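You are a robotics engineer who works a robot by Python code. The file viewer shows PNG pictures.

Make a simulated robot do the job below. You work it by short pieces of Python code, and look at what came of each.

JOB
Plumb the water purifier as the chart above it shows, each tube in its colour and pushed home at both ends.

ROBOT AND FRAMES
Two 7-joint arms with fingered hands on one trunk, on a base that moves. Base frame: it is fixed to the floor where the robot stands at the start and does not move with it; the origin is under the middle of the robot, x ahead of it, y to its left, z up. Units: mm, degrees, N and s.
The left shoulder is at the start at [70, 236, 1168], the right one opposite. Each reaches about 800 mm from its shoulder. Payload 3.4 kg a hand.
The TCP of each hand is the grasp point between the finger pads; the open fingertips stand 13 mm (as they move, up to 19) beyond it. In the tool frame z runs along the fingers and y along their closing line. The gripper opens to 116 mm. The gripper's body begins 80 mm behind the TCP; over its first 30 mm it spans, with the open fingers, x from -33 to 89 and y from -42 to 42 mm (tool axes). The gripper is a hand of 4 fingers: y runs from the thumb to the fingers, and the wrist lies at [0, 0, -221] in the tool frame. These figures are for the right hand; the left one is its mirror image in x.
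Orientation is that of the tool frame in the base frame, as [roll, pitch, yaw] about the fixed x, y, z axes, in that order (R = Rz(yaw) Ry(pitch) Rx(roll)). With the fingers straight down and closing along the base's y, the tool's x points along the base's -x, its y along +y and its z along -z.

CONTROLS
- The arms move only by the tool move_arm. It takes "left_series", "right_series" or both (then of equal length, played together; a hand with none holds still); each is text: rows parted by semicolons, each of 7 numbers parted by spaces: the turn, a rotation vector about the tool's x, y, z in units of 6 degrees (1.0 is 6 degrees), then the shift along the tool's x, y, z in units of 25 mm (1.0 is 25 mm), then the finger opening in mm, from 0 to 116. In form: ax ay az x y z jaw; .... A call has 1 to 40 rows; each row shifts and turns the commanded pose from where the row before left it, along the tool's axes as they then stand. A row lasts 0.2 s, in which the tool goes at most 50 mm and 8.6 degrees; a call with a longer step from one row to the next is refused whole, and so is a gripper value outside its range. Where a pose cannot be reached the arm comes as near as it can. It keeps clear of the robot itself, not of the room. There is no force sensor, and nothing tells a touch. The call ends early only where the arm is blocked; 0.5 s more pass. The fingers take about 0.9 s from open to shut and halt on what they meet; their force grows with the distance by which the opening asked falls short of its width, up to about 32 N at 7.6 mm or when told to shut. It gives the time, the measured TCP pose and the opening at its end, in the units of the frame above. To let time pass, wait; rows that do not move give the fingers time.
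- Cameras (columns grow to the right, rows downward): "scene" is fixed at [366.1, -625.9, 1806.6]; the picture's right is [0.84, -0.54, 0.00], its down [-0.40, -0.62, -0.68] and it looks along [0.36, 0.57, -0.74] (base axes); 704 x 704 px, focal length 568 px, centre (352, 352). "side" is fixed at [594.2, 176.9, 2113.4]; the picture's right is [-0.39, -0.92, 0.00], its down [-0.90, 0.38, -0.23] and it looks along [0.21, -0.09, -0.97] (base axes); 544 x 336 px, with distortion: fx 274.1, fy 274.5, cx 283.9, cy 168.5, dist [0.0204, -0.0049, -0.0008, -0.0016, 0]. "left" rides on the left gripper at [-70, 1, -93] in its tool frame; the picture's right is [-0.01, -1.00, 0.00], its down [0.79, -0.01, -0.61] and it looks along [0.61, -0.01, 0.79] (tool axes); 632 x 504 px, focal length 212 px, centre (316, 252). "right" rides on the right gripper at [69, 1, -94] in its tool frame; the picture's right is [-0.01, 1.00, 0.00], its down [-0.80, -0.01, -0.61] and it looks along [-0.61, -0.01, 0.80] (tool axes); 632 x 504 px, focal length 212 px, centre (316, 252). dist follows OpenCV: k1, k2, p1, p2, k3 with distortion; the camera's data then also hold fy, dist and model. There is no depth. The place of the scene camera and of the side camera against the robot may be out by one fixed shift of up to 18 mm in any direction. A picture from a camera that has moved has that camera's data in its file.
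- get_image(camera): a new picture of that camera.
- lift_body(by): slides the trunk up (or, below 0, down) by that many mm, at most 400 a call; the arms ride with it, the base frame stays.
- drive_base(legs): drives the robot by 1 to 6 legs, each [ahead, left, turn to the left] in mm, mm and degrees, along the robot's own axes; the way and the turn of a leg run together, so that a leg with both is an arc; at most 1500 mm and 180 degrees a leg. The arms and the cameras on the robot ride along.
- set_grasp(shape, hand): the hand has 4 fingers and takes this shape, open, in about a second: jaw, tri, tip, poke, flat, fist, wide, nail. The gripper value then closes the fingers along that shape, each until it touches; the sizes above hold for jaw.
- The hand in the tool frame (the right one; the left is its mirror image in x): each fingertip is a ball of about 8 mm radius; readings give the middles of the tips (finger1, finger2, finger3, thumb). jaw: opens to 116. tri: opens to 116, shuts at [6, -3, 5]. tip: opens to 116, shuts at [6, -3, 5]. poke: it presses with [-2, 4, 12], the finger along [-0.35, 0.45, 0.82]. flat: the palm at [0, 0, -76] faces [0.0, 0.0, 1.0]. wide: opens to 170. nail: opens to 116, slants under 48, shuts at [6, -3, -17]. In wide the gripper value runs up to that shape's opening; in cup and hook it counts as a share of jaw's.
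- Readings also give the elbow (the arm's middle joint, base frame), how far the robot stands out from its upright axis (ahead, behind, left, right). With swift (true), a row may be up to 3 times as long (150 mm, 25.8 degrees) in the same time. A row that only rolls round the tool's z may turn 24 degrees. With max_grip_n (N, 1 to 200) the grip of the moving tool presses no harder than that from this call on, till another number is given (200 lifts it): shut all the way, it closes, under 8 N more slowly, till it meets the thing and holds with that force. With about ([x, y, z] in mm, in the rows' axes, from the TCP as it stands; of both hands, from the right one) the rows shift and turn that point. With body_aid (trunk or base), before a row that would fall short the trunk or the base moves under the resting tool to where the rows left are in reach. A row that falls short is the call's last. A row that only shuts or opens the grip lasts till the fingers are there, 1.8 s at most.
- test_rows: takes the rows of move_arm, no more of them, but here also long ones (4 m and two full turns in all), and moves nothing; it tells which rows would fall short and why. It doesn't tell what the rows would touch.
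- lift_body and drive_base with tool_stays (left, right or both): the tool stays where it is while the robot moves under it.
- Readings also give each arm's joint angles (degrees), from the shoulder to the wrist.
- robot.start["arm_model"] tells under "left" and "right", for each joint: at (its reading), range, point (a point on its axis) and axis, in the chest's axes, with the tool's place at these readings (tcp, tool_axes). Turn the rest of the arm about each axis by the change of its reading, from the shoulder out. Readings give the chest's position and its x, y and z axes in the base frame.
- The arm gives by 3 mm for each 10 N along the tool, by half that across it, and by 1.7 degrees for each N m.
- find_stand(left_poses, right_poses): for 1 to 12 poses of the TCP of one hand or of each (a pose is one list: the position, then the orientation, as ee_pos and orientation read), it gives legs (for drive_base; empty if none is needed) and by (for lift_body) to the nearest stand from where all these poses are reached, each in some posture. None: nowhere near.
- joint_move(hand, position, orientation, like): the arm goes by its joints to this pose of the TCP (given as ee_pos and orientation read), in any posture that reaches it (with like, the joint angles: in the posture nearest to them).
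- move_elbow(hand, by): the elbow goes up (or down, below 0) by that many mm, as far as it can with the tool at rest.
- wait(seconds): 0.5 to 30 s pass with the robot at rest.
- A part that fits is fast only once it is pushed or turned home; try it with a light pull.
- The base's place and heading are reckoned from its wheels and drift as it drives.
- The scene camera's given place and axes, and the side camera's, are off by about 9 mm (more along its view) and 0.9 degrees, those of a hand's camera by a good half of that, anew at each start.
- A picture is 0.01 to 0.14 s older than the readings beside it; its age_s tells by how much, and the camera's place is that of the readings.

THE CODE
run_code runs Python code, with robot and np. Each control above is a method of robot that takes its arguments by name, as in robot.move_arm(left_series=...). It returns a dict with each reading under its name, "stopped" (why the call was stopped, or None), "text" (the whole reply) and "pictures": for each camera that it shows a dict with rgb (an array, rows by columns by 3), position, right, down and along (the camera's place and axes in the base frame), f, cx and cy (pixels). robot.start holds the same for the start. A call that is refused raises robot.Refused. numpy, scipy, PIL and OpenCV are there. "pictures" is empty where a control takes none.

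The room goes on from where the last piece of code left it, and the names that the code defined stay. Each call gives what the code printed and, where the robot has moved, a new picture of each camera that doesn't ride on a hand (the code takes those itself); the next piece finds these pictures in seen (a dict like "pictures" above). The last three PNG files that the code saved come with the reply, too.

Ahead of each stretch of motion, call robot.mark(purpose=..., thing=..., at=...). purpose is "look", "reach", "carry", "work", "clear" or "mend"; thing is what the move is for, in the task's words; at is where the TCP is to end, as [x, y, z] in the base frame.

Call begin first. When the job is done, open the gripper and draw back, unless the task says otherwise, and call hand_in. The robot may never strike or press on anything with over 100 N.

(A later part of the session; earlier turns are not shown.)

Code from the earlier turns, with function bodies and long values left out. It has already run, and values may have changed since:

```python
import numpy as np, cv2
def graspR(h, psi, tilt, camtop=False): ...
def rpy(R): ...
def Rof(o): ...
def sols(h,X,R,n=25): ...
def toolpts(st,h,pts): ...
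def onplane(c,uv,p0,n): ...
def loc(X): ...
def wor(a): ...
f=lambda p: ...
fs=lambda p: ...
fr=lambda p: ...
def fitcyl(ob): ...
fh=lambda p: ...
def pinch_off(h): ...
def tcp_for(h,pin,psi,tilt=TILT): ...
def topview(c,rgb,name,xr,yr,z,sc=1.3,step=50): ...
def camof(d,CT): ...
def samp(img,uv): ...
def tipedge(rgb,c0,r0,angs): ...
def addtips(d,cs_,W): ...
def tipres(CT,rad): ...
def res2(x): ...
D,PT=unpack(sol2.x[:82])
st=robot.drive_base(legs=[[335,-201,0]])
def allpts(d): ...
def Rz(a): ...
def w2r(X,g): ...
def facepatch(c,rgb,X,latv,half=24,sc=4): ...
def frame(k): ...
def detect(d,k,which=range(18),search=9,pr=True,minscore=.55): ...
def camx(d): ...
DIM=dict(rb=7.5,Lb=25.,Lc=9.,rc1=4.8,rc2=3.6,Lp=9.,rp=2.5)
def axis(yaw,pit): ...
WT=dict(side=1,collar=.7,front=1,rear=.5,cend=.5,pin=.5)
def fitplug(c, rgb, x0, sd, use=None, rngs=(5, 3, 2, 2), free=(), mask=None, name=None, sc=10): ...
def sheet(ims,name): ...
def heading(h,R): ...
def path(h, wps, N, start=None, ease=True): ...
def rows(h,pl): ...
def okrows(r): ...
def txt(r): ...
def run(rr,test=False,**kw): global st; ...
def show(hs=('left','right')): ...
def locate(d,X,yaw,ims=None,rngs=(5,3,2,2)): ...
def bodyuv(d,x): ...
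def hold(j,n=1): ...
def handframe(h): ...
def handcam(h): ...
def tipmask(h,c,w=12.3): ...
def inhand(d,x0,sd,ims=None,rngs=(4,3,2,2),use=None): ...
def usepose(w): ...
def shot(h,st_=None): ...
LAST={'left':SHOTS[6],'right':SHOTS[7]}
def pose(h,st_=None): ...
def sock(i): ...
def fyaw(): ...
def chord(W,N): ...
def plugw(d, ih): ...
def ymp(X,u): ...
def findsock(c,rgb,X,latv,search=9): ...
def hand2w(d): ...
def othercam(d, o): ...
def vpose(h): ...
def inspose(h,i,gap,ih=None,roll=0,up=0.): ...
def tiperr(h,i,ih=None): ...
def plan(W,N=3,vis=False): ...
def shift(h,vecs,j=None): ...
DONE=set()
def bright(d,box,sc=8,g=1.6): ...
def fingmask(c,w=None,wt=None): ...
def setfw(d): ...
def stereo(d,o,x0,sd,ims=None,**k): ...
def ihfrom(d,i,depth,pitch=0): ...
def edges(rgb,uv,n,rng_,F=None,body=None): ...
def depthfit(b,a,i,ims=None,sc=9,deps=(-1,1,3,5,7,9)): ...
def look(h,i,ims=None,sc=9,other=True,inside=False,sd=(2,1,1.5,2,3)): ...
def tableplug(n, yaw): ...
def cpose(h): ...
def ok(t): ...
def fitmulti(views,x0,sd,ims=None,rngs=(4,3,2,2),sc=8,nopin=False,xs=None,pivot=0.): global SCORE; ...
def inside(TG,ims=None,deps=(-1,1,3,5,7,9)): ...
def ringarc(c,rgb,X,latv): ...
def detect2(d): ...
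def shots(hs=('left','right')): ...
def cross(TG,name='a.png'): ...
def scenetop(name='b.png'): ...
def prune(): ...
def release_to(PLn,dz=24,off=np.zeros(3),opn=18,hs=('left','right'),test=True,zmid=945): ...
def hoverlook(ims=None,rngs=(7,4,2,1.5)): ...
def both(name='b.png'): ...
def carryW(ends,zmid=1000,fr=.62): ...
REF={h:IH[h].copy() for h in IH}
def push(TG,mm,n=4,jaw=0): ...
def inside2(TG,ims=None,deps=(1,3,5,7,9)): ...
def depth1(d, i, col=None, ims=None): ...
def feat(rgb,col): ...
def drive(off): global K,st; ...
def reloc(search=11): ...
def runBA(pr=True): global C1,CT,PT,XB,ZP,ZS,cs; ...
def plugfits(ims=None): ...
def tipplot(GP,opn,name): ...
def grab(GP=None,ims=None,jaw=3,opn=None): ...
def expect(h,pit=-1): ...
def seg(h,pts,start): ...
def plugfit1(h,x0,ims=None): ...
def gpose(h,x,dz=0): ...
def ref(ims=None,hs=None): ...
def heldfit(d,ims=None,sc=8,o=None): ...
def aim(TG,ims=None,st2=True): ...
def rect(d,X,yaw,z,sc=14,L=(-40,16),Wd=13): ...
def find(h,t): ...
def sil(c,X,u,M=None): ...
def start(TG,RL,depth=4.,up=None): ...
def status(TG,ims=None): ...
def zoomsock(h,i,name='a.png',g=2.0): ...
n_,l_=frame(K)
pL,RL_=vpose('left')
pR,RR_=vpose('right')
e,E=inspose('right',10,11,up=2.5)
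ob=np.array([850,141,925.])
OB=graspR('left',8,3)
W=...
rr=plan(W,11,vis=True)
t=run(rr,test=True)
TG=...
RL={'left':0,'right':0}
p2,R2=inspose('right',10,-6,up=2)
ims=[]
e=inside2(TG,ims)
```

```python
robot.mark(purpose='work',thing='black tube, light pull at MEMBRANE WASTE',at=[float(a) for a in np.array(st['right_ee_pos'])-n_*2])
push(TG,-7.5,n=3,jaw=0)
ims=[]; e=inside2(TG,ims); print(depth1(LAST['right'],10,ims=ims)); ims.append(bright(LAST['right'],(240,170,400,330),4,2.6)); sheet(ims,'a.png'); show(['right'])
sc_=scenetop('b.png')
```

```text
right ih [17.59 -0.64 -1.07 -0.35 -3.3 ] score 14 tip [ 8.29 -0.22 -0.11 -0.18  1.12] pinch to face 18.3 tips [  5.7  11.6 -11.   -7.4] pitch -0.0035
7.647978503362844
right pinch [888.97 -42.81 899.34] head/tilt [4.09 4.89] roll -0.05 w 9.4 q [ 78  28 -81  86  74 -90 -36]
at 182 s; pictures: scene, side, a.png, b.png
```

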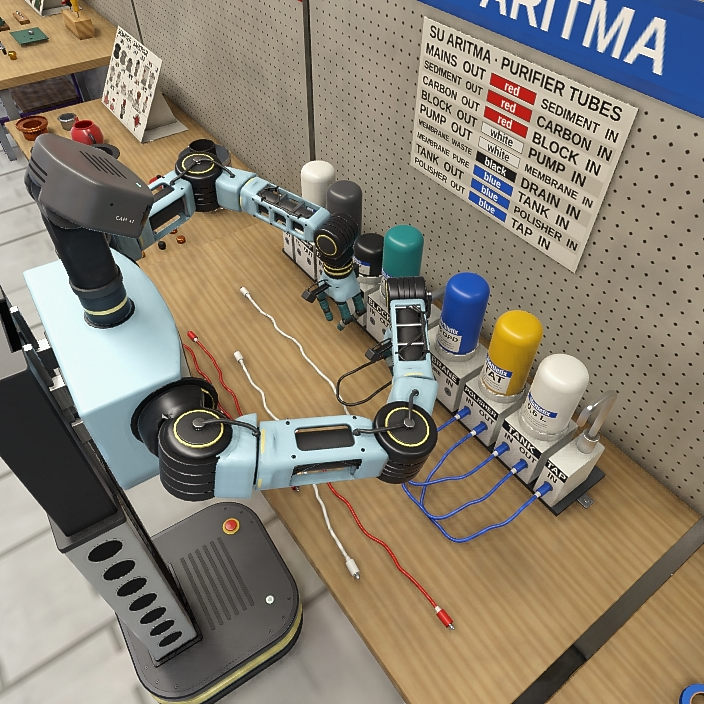

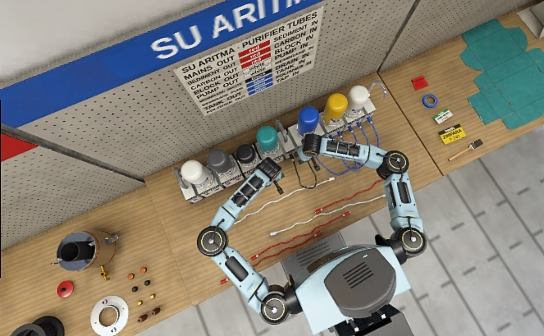

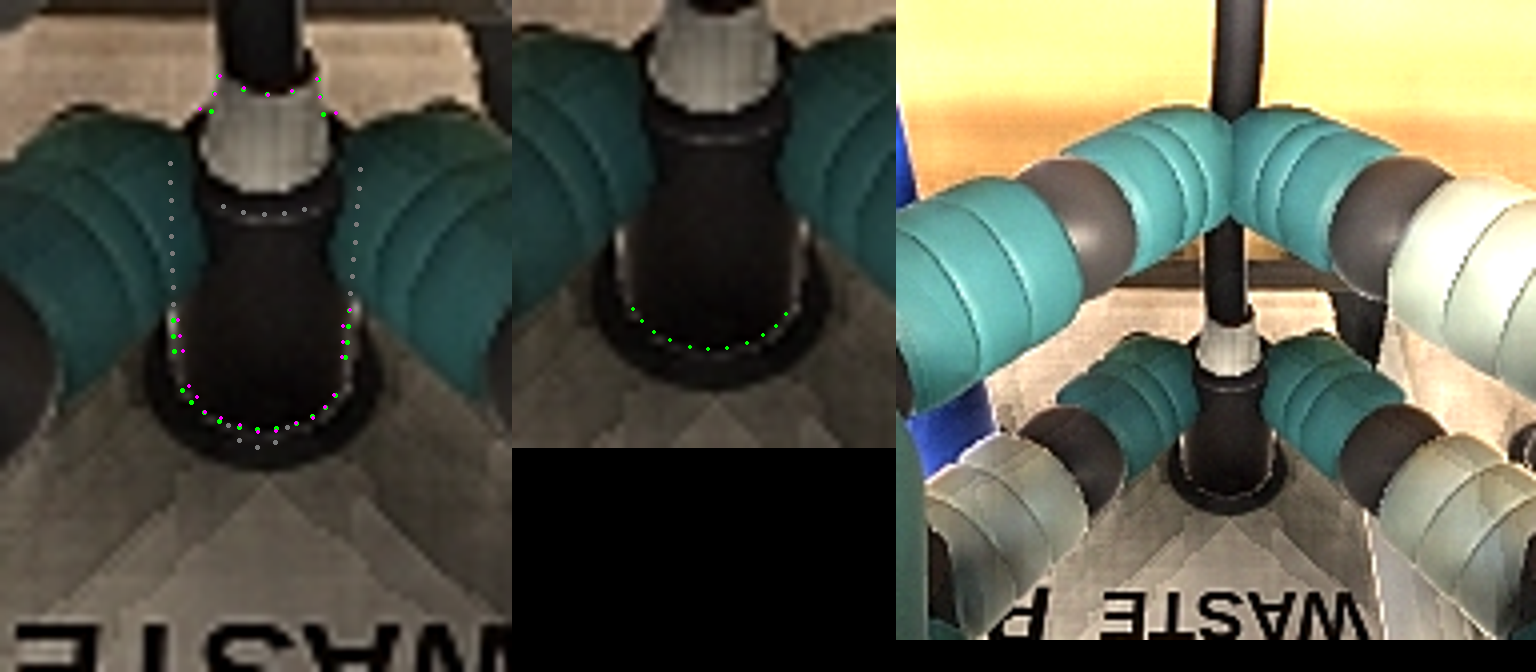

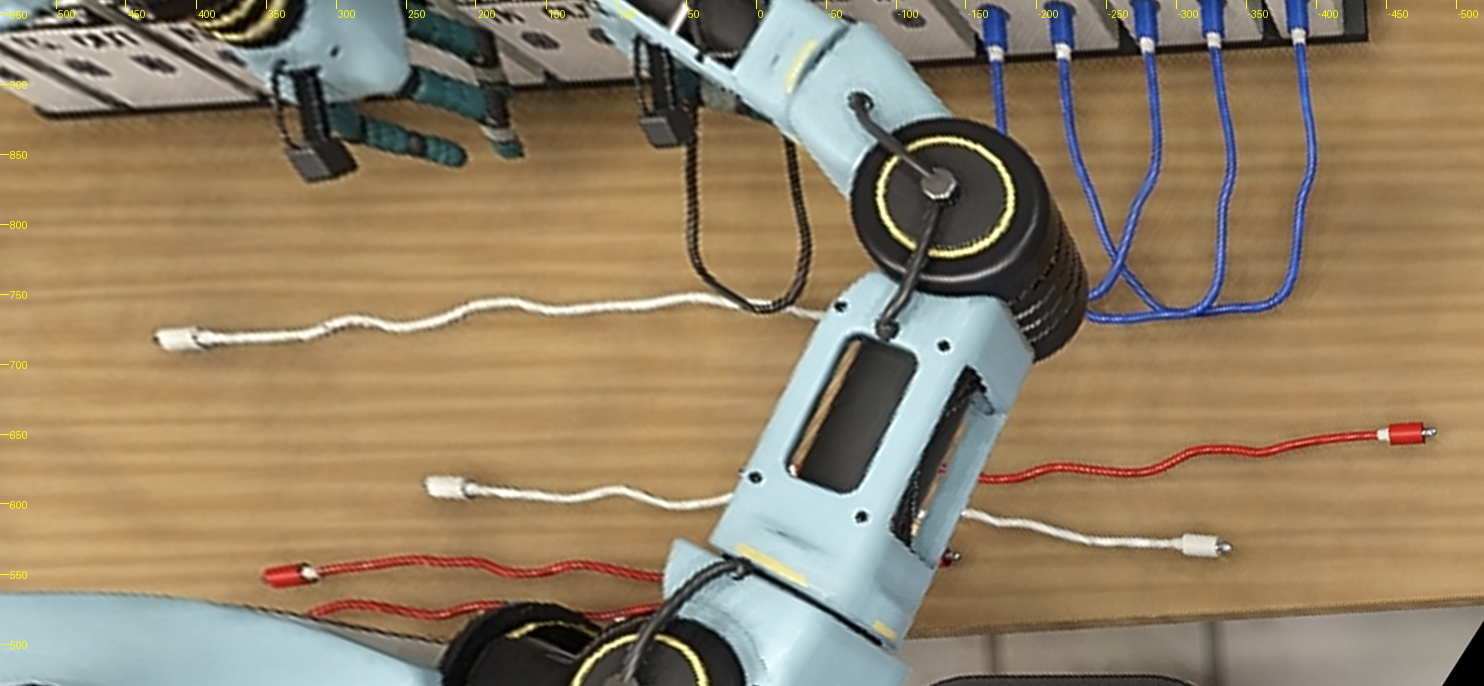

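```python
DONE.add(10); COL='white'; DP=17.5; DPH={'left':17.5,'right':17.5}
PT['w2R']=np.array([733,-124,848.])
PL={'left':tableplug('w2L',93.5)+[0,-3.5,0,0,0],'right':tableplug('w2R',-91)}; print(PL)
shots()
rr=release_to(PL,dz=32,opn=25,hs=('right',),zmid=945); rr['left'][:,6]=25
t=run(rr,test=True); print(len(rr['left']))
```

```text
{'left': array([712.02, 424.34, 848.02,  93.91,   0.  ]), 'right': array([ 733.69, -130.8 ,  848.  ,  -90.59,    0.  ])}
test: every row is in reach
left fingertips at the last pose, as now bent (base frame): [[733.0, 370.0, 880.0], [730.0, 408.0, 880.0], [695.0, 405.0, 879.0], [696.0, 367.0, 879.0]]
right fingertips at the last pose, as now bent (base frame): [[737.0, -77.0, 880.0], [743.0, -115.0, 878.0], [720.0, -115.0, 878.0], [725.0, -77.0, 880.0]]
27
at 182 s; pictures: scene, side
```

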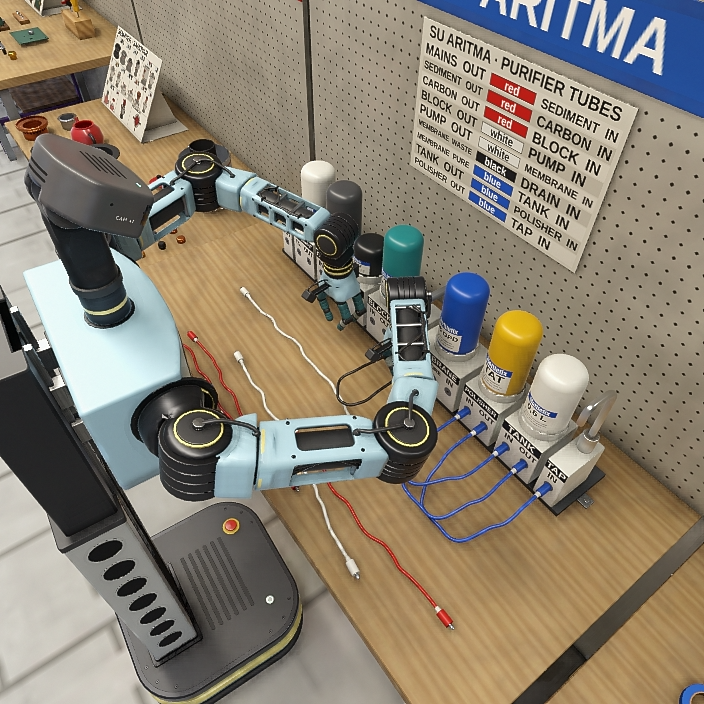

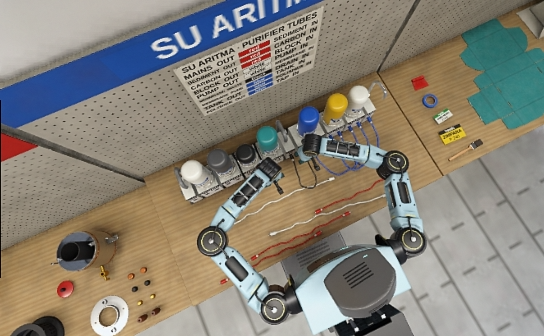

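```python
g,Gm=gpose('right',PL['right'],32)
robot.mark(purpose='reach',thing='white tube for PUMP OUT to MEMBRANE IN',at=[float(a) for a in g-Gm@pinch_off('right')])
run(rr); prune(); ims=[]; hoverlook(ims); sheet(ims,'a.png'); both(); show()
```

```text
left [713.13 422.76 848.03  94.36  -0.  ] [ 1.12 -1.57  0.01  0.45 -0.  ] score 37 ['s0']
right [ 734.59 -135.41  848.03  -91.17    0.  ] [ 0.9  -4.61  0.03 -0.57  0.  ] score 40 ['s13']
left pinch [713.01 406.25 878.31] head/tilt [93.73  0.53] roll -0.38 w 24.6 q [  90   82 -102  122   83  -80   43]
right pinch [ 731.27 -114.38  878.59] head/tilt [-90.45   0.46] roll -0.27 w 25.3 q [ 67  48 -78 119  75 -94  71]
at 189 s; pictures: scene, side, a.png, b.png
```

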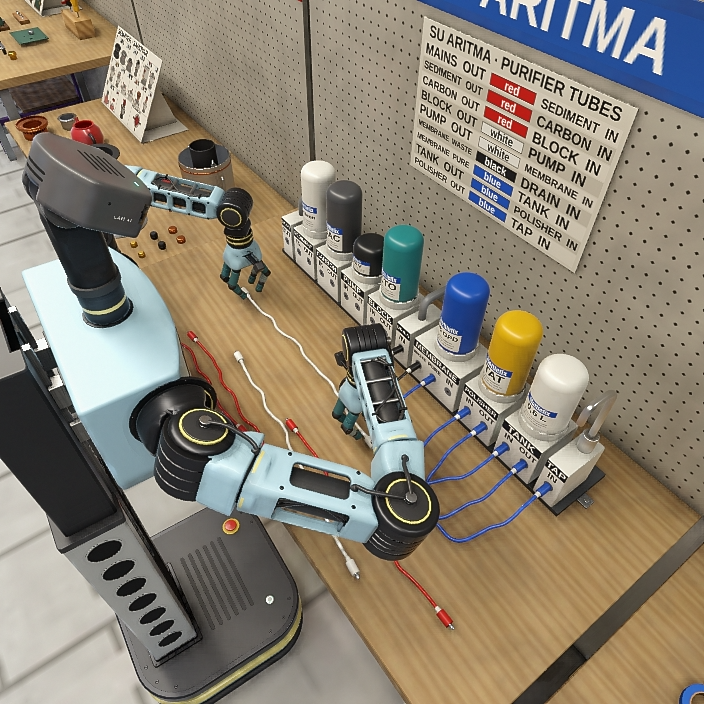

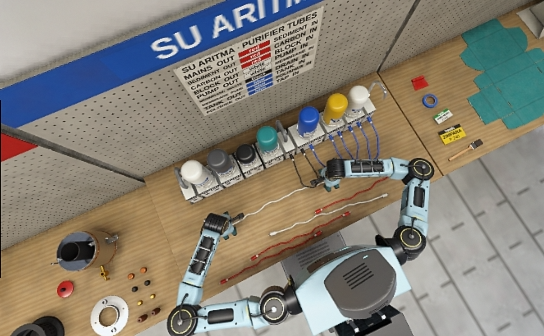

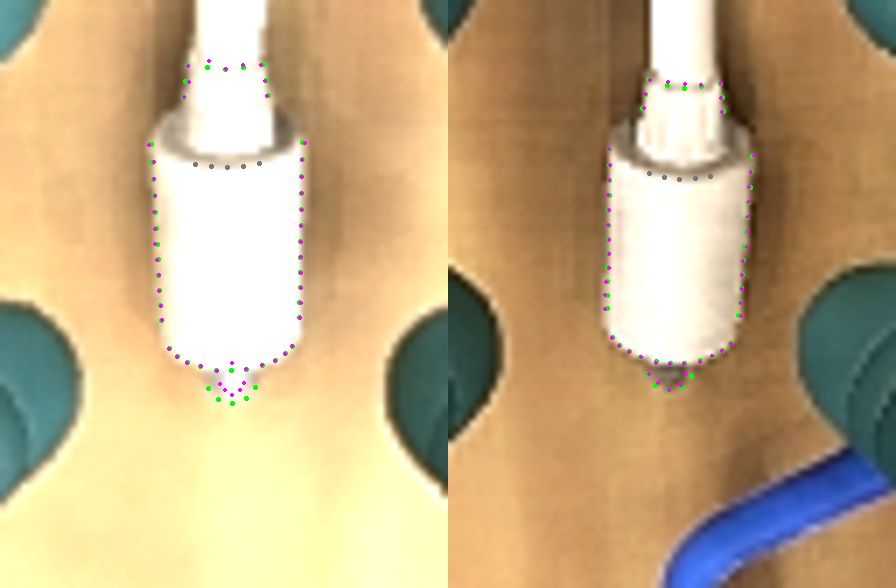

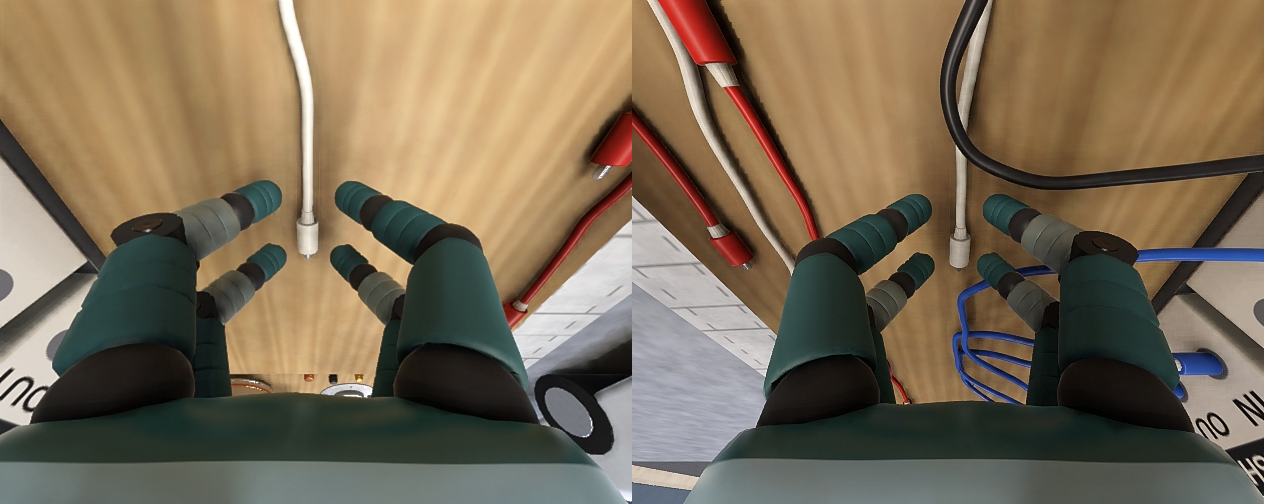

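```python
GP={h:gpose(h,PL[h]) for h in PL}; tipplot(GP,25,'a.png'); print(GP)
sc_=scenetop('b.png')
```

```text
{'left': (array([714.47, 405.31, 845.82]), array([[-0.08,  1.  , -0.  ],
       [ 1.  ,  0.08,  0.01],
       [ 0.01, -0.  , -1.  ]])), 'right': (array([ 734.95, -117.91,  845.82]), array([[ 0.02,  1.  , -0.  ],
       [ 1.  , -0.02, -0.01],
       [-0.01,  0.  , -1.  ]]))}
at 189 s; pictures: a.png, b.png
```

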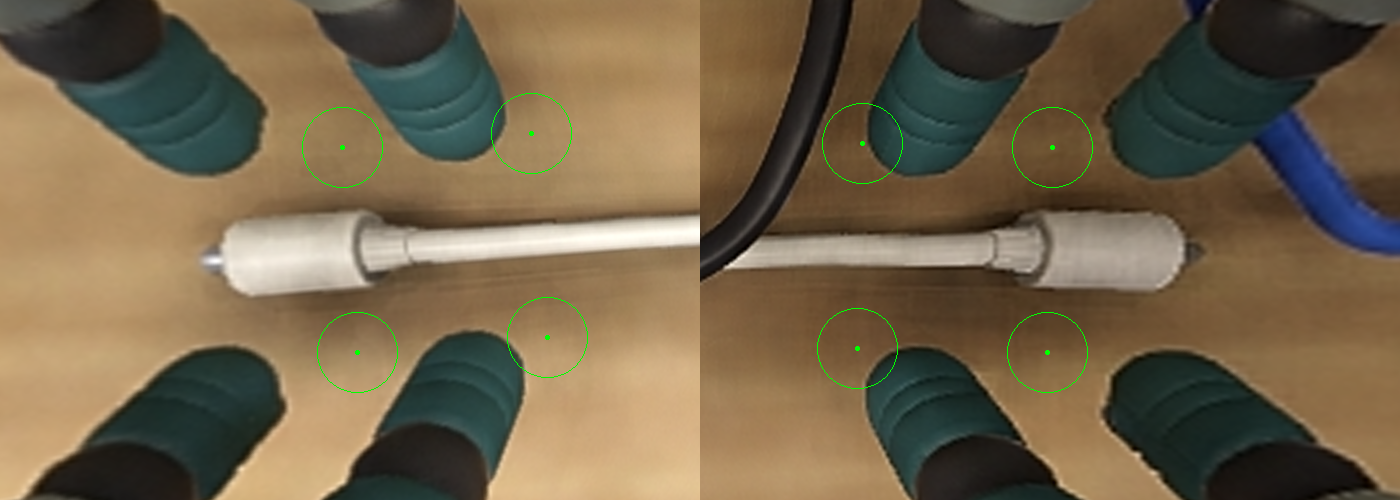

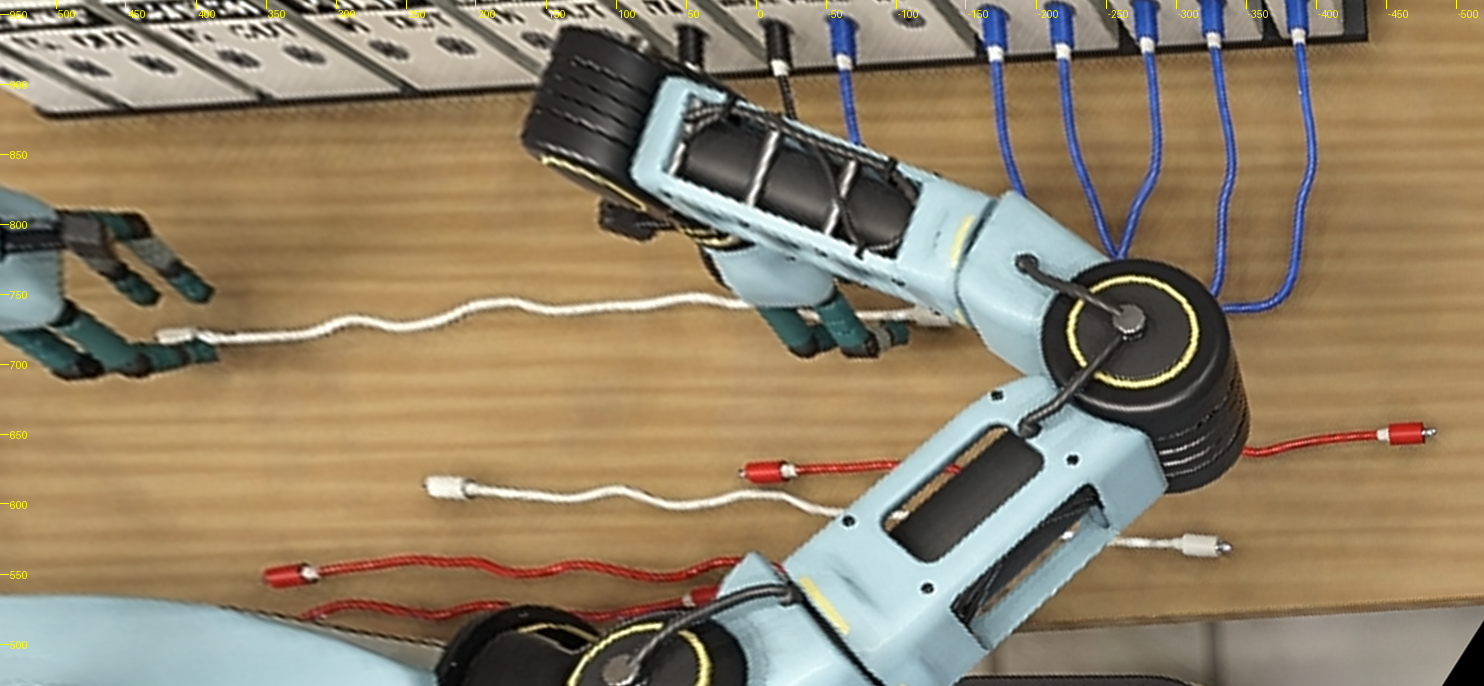

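```python
robot.mark(purpose='reach',thing='white tube, both plugs',at=[float(a) for a in GP['right'][0]-GP['right'][1]@pinch_off('right')])
ims=[]; grab(GP,ims,jaw=6,opn=25); 
ims+= [bright(LAST[h],(236,170,396,330),3,1.2) for h in ('left','right')]; sheet(ims,'a.png'); show()
```

```text
left ih [17.49  0.26 -0.36 -0.19 -0.27] score 22 pinch [713.93 405.77 848.33] tips [ 13.3  13.9 -13.8 -12.8] [4.8 4.7 4.7 3.7]
right ih [17.31 -0.01 -1.56 -1.23  0.55] score 23 pinch [ 736.25 -119.29  849.86] tips [ 14.9  14.7 -14.8 -12.1] [5.1 5.1 4.7 4.9]
left pinch [713.93 405.77 848.33] head/tilt [94.3   0.65] roll 0.25 w 11.1 q [  86   80 -104  120   80  -75   44]
right pinch [ 736.25 -119.29  849.86] head/tilt [-90.95   0.56] roll 0.29 w 10.9 q [ 64  48 -80 117  70 -90  69]
at 192 s; pictures: scene, side, a.png
```

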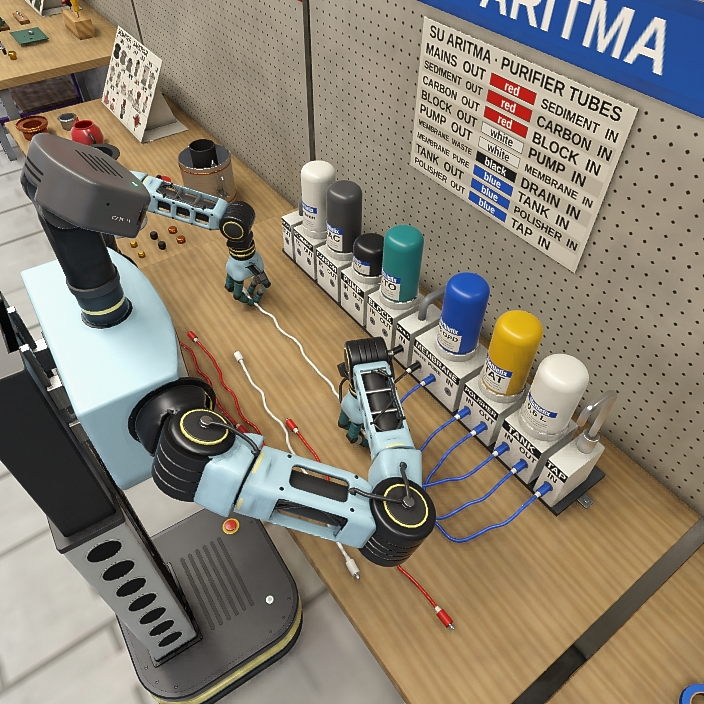

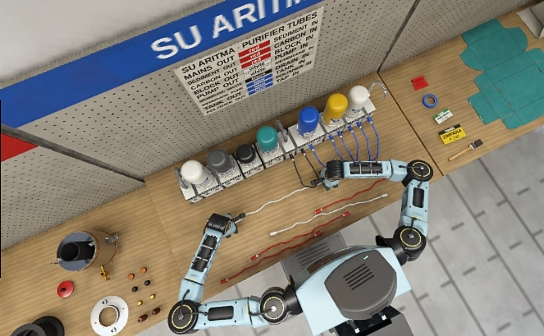

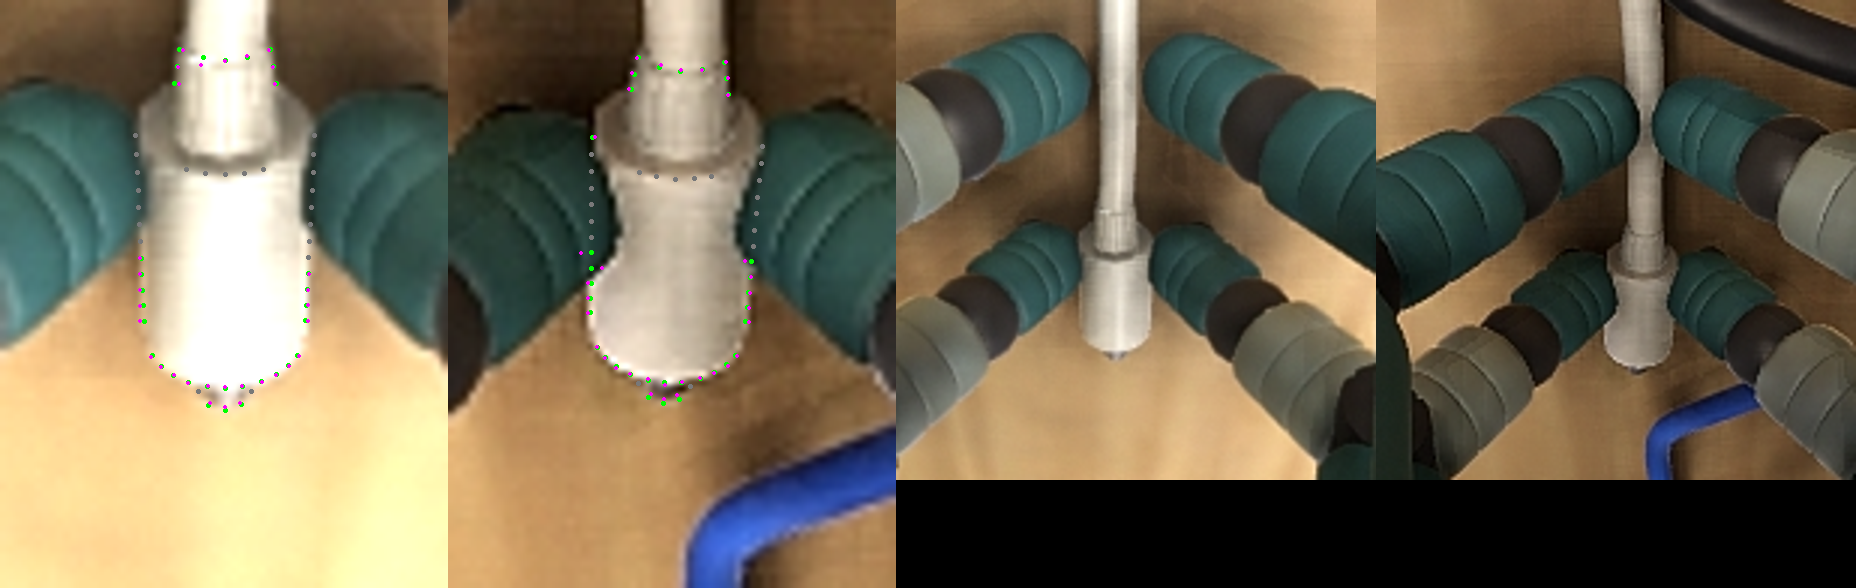

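```python
ims=[]; ref(ims); ims+= [bright(LAST[h],(236,170,396,330),3,1.2) for h in ('left','right')]; sheet(ims,'a.png')
```

```text
left ih [18.17  0.92 -0.27  0.29  0.02] score 20 pinch [714.37 404.62 848.37] tips [ 13.3  13.9 -13.8 -12.8] [4.8 4.7 4.7 3.7]
right ih [17.3  -0.01 -1.55 -1.22  0.56] score 23 pinch [ 736.25 -119.29  849.86] tips [ 14.9  14.7 -14.8 -12.1] [5.1 5.1 4.7 4.9]
at 192 s; pictures: a.png
```

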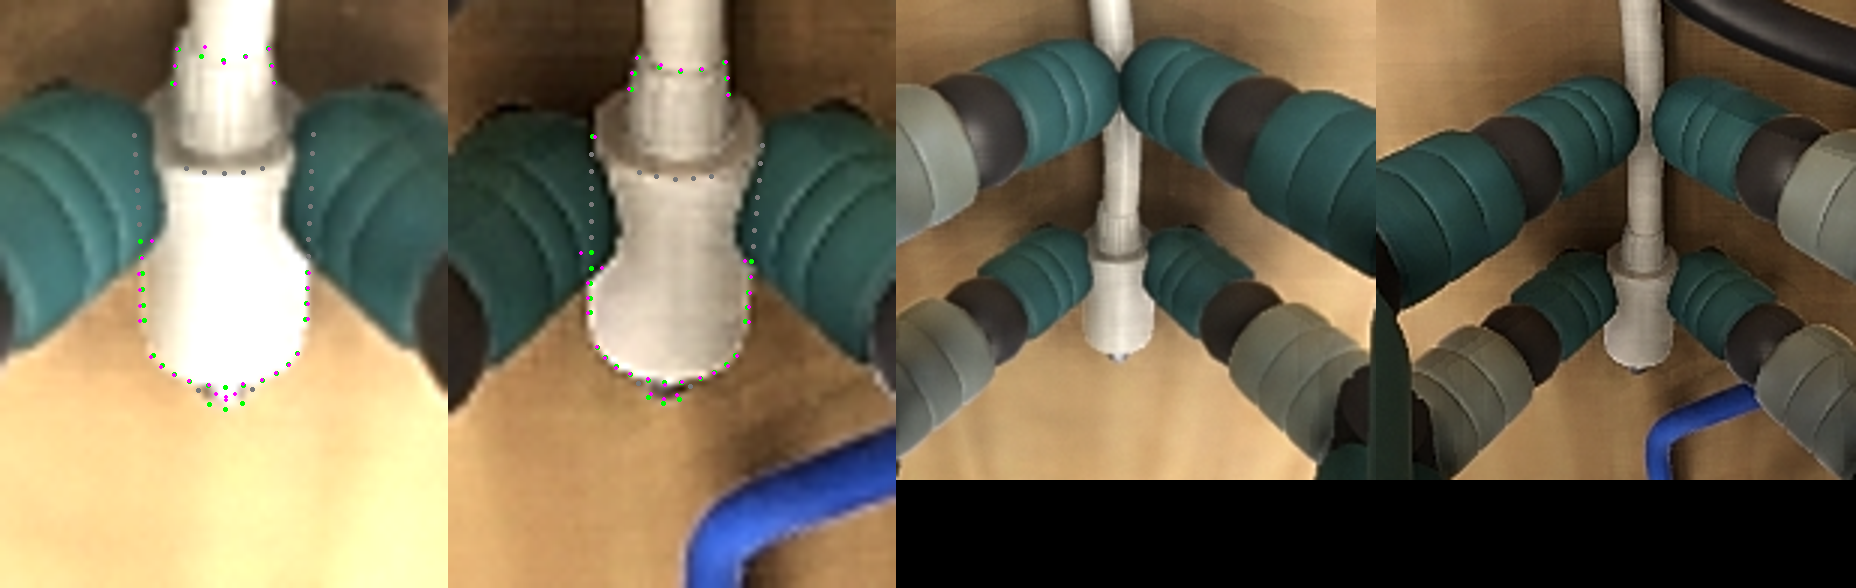

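```python
TG={'left':6,'right':12}; RL={'left':0,'right':0}
def expect(h,pit=0):
    r=REF[h]; D_=DPH[h]; neck=r[:3]-D_*axis(r[3],r[4]); return np.r_[neck+D_*axis(r[3]*.5,pit),r[3]*.5,pit]
ends={h:inspose(h,i,12,ih=expect(h),up=3.5) for h,i in TG.items()}
W=carryW(ends,zmid=945)
W['right'][0]=(W['right'][0][0],W['right'][0][1]+[-16,0,-8],*W['right'][0][2:])
W['right'][1]=(W['right'][1][0],W['right'][1][1]+[-30,0,0],*W['right'][1][2:])
W['left'][0]=(W['left'][0][0],W['left'][0][1]+[-8,-14,-8],*W['left'][0][2:])
W['left'][1]=(W['left'][1][0],W['left'][1][1]+[-25,0,0],*W['left'][1][2:])
rr=plan(W,12,vis=True); N=len(rr['left']); print(N,chord(W,N)); print({h:[(np.round(w[1]),np.round(heading(h,w[2]))) for w in W[h]] for h in W})
t=run(rr,test=True)
```

```text
23 [448. 445. 440. 434. 427. 419. 410. 400. 390. 380. 371. 364. 357. 350. 344. 338. 332. 327. 322. 318. 314. 310. 308. 305.]
{'left': [(array([711., 379., 898.]), array([89.,  0.])), (array([776., 259., 945.]), array([36.,  2.])), (array([854., 169., 899.]), array([4., 4.]))], 'right': [(array([ 724., -115.,  900.]), array([-85.,   0.])), (array([ 792., -129.,  945.]), array([-30.,   2.])), (array([ 875., -135.,  900.]), array([4., 4.]))]}
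test: every row is in reach
left fingertips at the last pose, as now bent (base frame): [[817.0, 161.0, 899.0], [855.0, 160.0, 899.0], [854.0, 184.0, 898.0], [816.0, 177.0, 898.0]]
right fingertips at the last pose, as now bent (base frame): [[836.0, -129.0, 895.0], [874.0, -123.0, 897.0], [875.0, -146.0, 897.0], [837.0, -146.0, 895.0]]
at 192 s; pictures: scene, side
```

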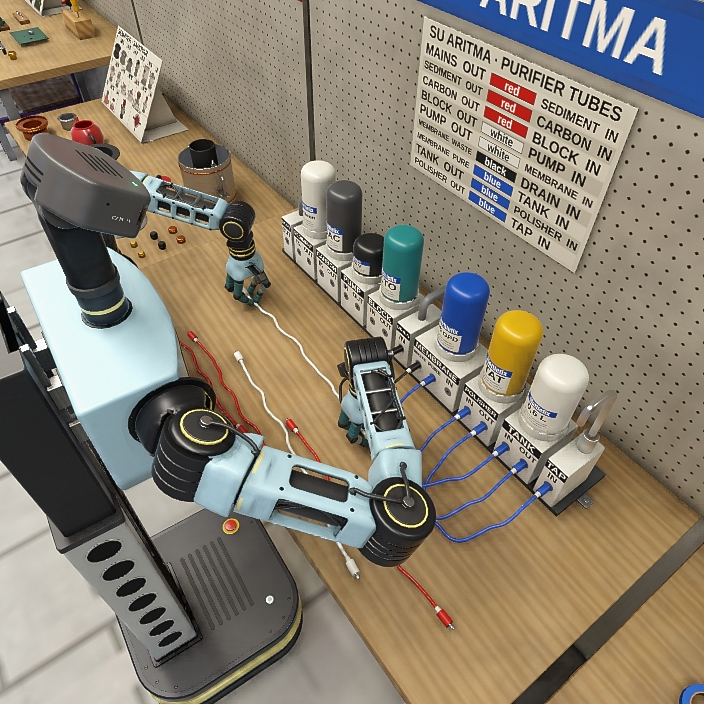

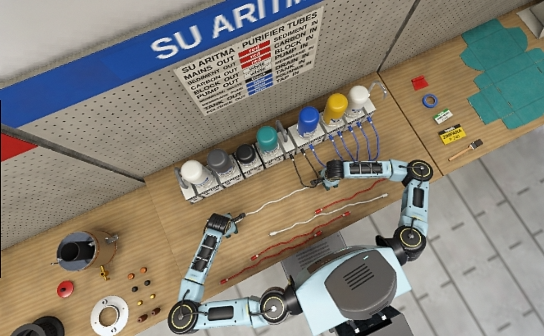

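```python
W['right'][0]=(W['right'][0][0],W['right'][0][1]+[-14,0,-4],*W['right'][0][2:])
W['right'][1]=(W['right'][1][0],W['right'][1][1]+[-10,0,0],*W['right'][1][2:])
rr=plan(W,12,vis=True); t=run(rr,test=True)
if ok(t):
    robot.mark(purpose='carry',thing='white tube to PUMP OUT and MEMBRANE IN',at=[float(a) for a in ends['right'][0]-ends['right'][1]@pinch_off('right')])
    run(rr); prune(); shots(); ims=[]; aim(TG,ims); sheet(ims,'a.png'); both(); show()
```

```text
test: every row is in reach
left fingertips at the last pose, as now bent (base frame): [[817.0, 161.0, 899.0], [855.0, 160.0, 899.0], [854.0, 184.0, 898.0], [816.0, 177.0, 898.0]]
right fingertips at the last pose, as now bent (base frame): [[836.0, -129.0, 895.0], [873.0, -123.0, 897.0], [875.0, -146.0, 897.0], [837.0, -146.0, 895.0]]
left ih [16.82  3.43  5.73  7.1  20.84] [16.82  3.43  5.73  7.1  20.84] score 5/5 tip [-13.46   4.62   7.15   6.76  24.06] socks ['s2', 's3', 's6', 's9'] tips [ 10.7  11.8 -10.1 -11.1] [5.4 5.1 4.6 5.6]
right ih [17.46 -1.06  3.56 -1.8  12.43] [17.46 -1.06  3.56 -1.8  12.43] score 8/8 tip [-13.02  -0.99   3.64  -1.54  15.92] socks ['s8', 's12', 's9', 's15'] tips [  9.7  12.1 -13.3  -9.2] [2.6 6.  4.9 3.3]
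left pinch [855.11 170.08 897.1 ] head/tilt [3.88 3.81] roll 0.39 w 6.1 q [  92   34 -100   95   87  -79  -25]
right pinch [ 875.11 -134.66  897.73] head/tilt [4.11 4.09] roll -0.11 w 9.0 q [ 76  44 -79  95  77 -89 -43]
at 198 s; pictures: scene, side, a.png, b.png
```

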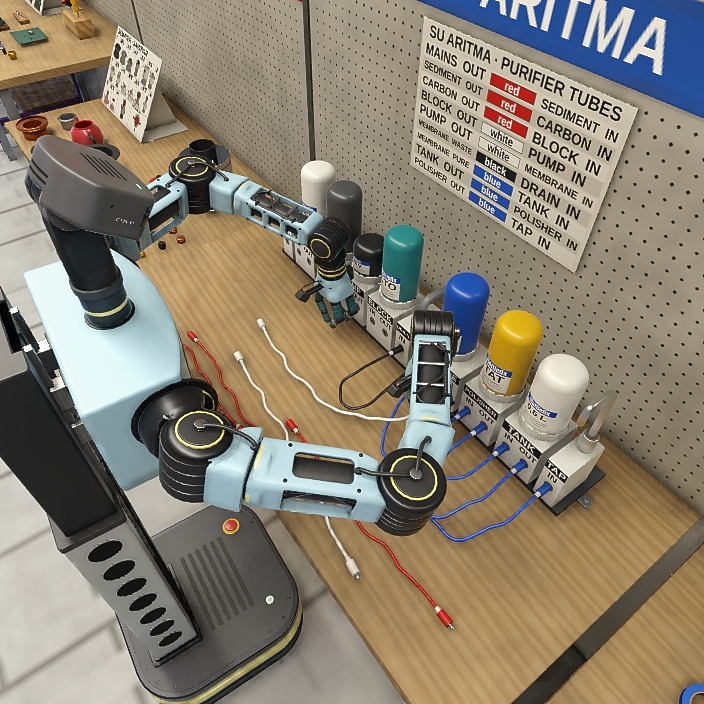

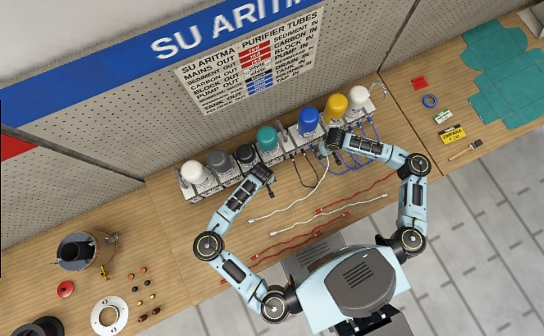

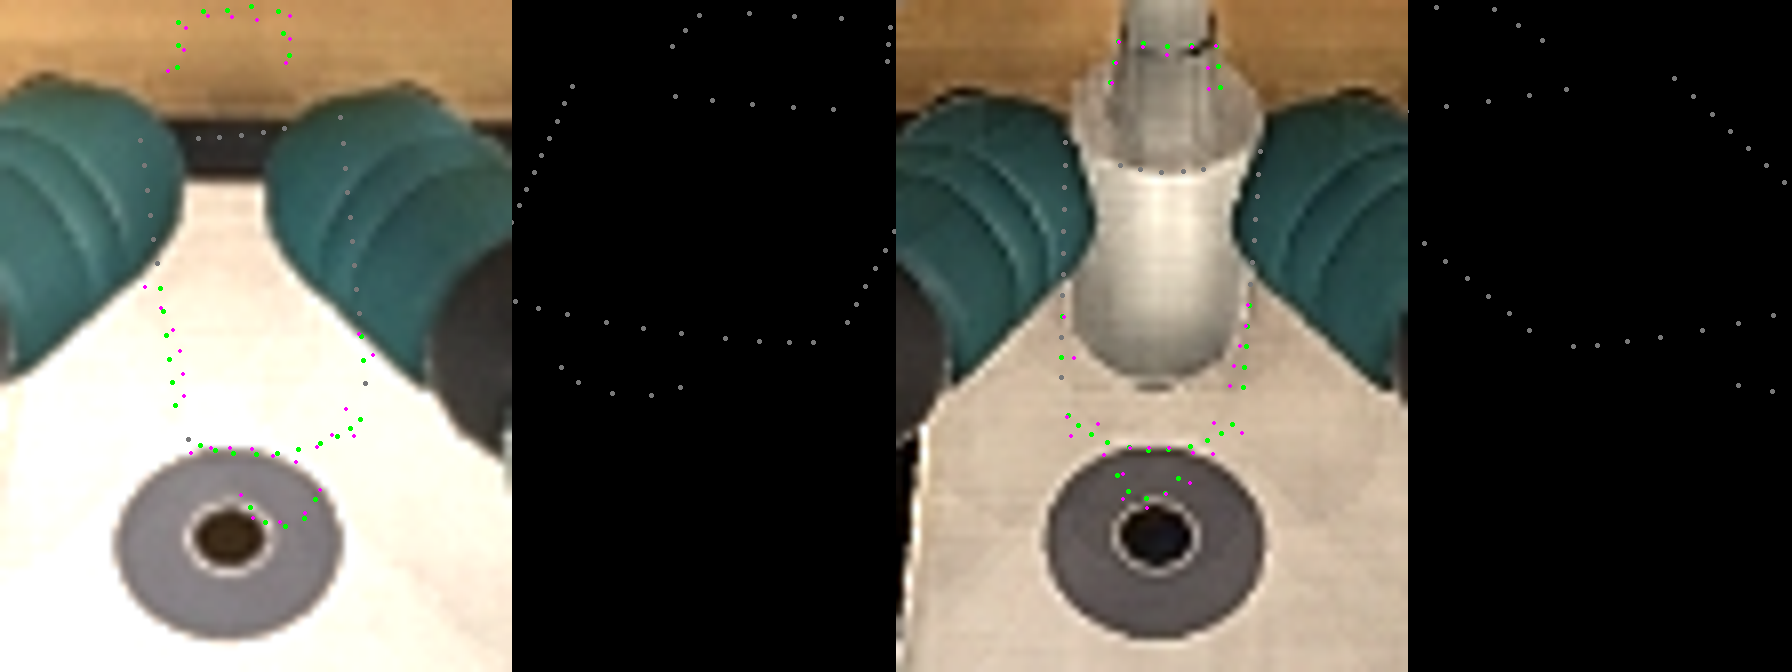

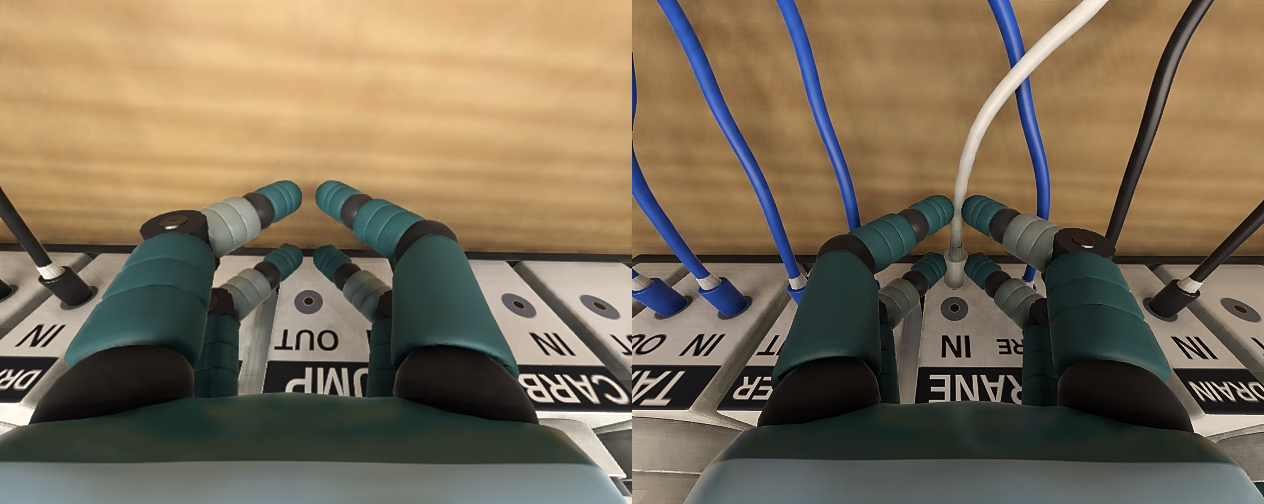

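```python
sc_=scenetop('b.png')
print(DIM)
sheet([bright(LAST['right'],(286,220,366,330),8,1.7)],'a.png')
```

```text
{'rb': 7.35, 'Lb': 24.3, 'Lc': 8.0, 'rc1': 4.6, 'rc2': 3.4, 'Lp': 9.0, 'rp': 2.3}
at 198 s; pictures: b.png, a.png
```

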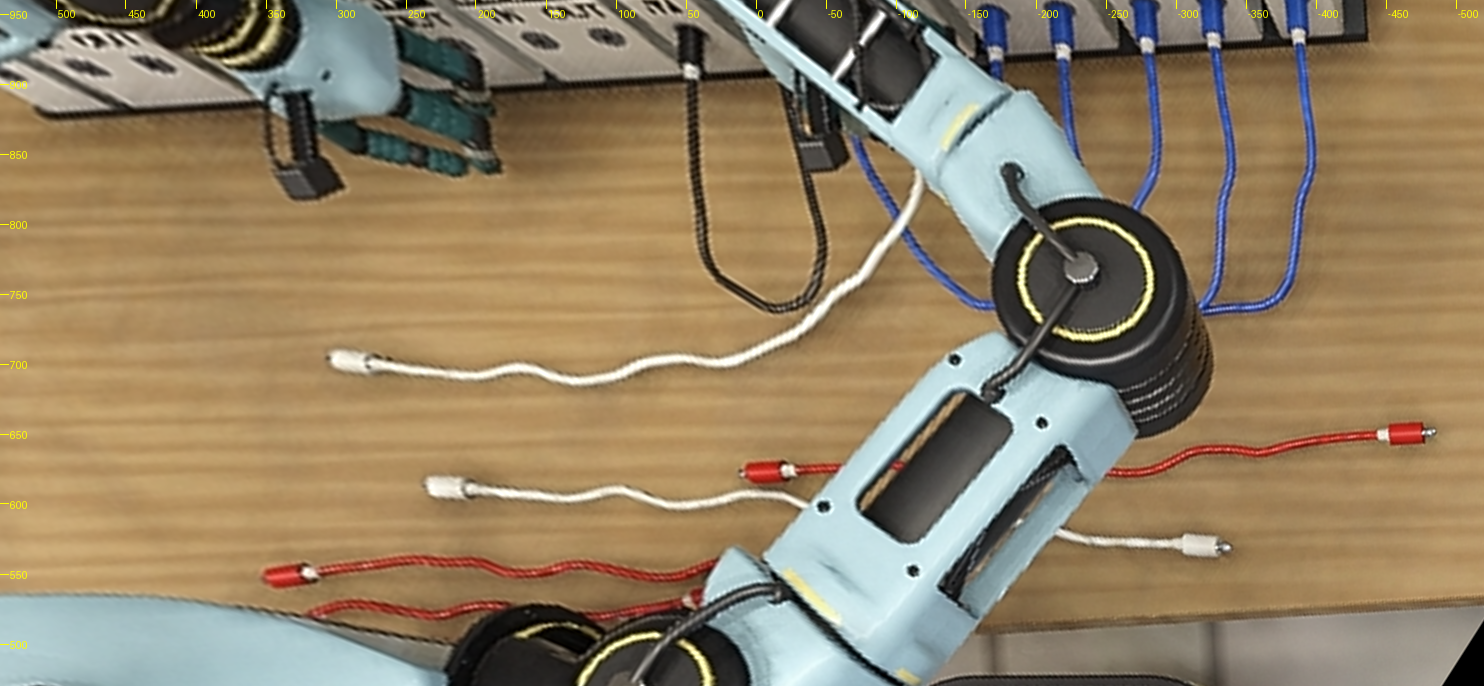

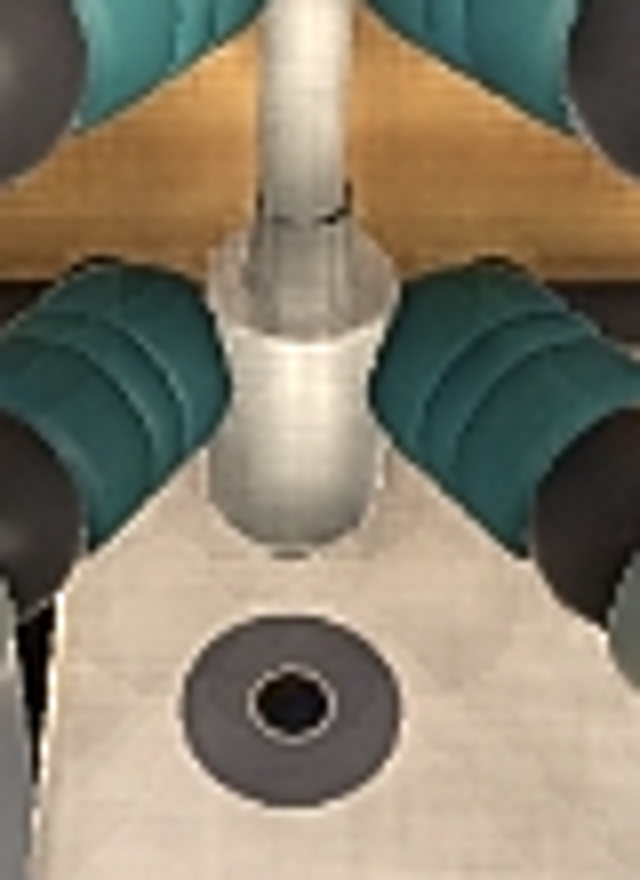

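```python
print(WT)
COL='plain'; d=LAST['right']; best=[]
for pit in (-16,-12,-8,-4,0):
  for dx in (-4,-2,0):
    xs=np.r_[np.array([dx,0,-1.5])+17.3*axis(0,pit),0,pit]
    xx,_=stereo(d,None,REF['right'],[2.5,.8,1.2,7,15],None,rngs=(2.5,2,1.5),pivot=17.5,xs=xs,nopin=True); best.append((SCORE,xx))
best.sort(key=lambda t:-t[0])
for b in best[:6]: print(b)
ims=[]; xx,sd=stereo(d,None,REF['right'],[2.5,.8,1.2,7,15],ims,rngs=(1.5,),pivot=17.5,xs=best[0][1],nopin=True,sc=11); print(xx,sd); sheet(ims,'a.png')
```

```text
{'side': 1, 'collar': 0.7, 'front': 1, 'rear': 0, 'cend': 0.5, 'pin': 0.5}
(np.float64(15.863827698479987), array([ 17.22,  -0.27,  -6.56,   1.07, -16.9 ]))
(np.float64(15.696375135114414), array([15.46, -0.44, -4.26, -0.98, -6.3 ]))
(np.float64(15.681044056035418), array([ 17.27,  -0.31,  -6.59,   0.98, -16.58]))
(np.float64(15.595382543794445), array([15.44, -0.44, -4.24, -0.93, -6.28]))
(np.float64(15.515519518967649), array([15.56, -0.4 , -4.3 , -0.74, -6.18]))
(np.float64(15.496313760978332), array([15.58, -0.42, -4.4 , -0.94, -6.85]))
[ 17.32  -0.31  -6.65   0.99 -16.84] [0.99 0.15 0.87 0.52 1.61]
at 198 s; pictures: a.png
```

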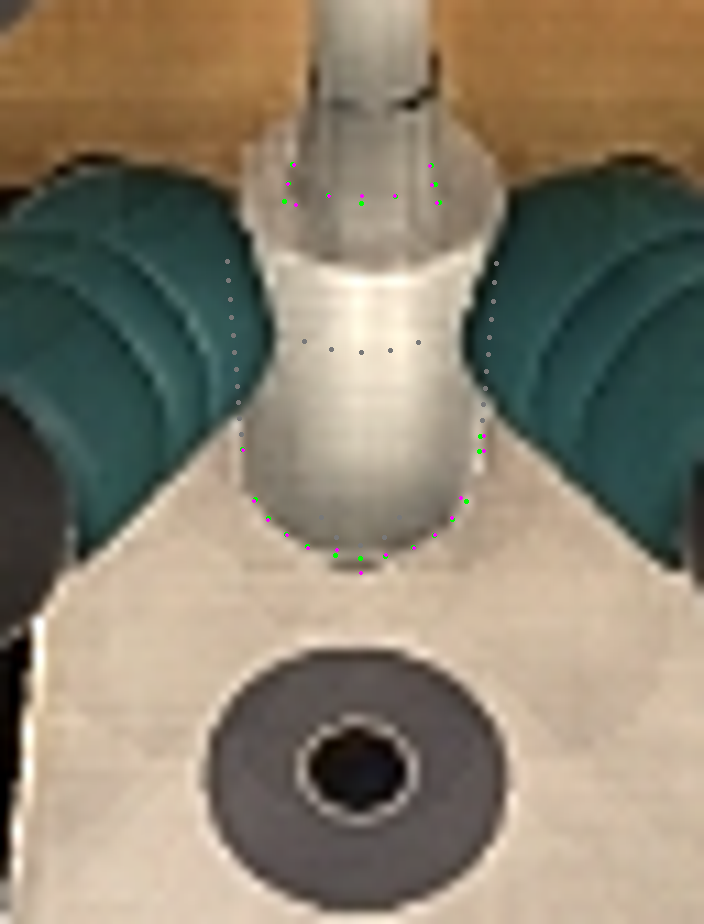

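```python
WT['rear']=1.0; best=[]
for pit in (-12,-8,-4,0):
  for dx in (-4,-2,0):
    xs=np.r_[np.array([dx,0,-1.5])+17.3*axis(0,pit),0,pit]
    xx,_=stereo(d,None,REF['right'],[2.5,.8,1.2,7,15],None,rngs=(2.5,2,1.5),pivot=17.5,xs=xs,nopin=True); best.append((SCORE,xx))
best.sort(key=lambda t:-t[0])
for b in best[:6]: print(b)
ims=[]; xx,sd=stereo(d,None,REF['right'],[2.5,.8,1.2,7,15],ims,rngs=(1.5,),pivot=17.5,xs=best[0][1],nopin=True,sc=11); print(xx,sd)
x2,sd=stereo(d,None,REF['right'],[1,.8,1.2,7,15],ims,rngs=(1.5,1.5),pivot=17.5,xs=best[0][1],nopin=True,sc=11); print(x2,sd)
sheet(ims,'a.png')
```

```text
(np.float64(20.578263994133696), array([15.64, -0.42, -4.37, -0.84, -6.17]))
(np.float64(20.56673599132222), array([15.45, -0.43, -4.24, -0.94, -6.31]))
(np.float64(20.554646109779966), array([15.48, -0.43, -4.27, -0.94, -6.3 ]))
(np.float64(20.552595402211583), array([15.48, -0.44, -4.27, -0.95, -6.32]))
(np.float64(20.471750985326477), array([15.56, -0.4 , -4.31, -0.76, -6.21]))
(np.float64(20.394554873814133), array([15.47, -0.4 , -4.23, -0.86, -6.24]))
[15.44 -0.41 -4.24 -0.88 -6.32] [0.95 0.15 0.82 0.49 0.7 ]
[16.21 -0.38 -4.89 -0.87 -5.91] [0.72 0.15 0.63 0.49 0.61]
at 198 s; pictures: a.png
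```

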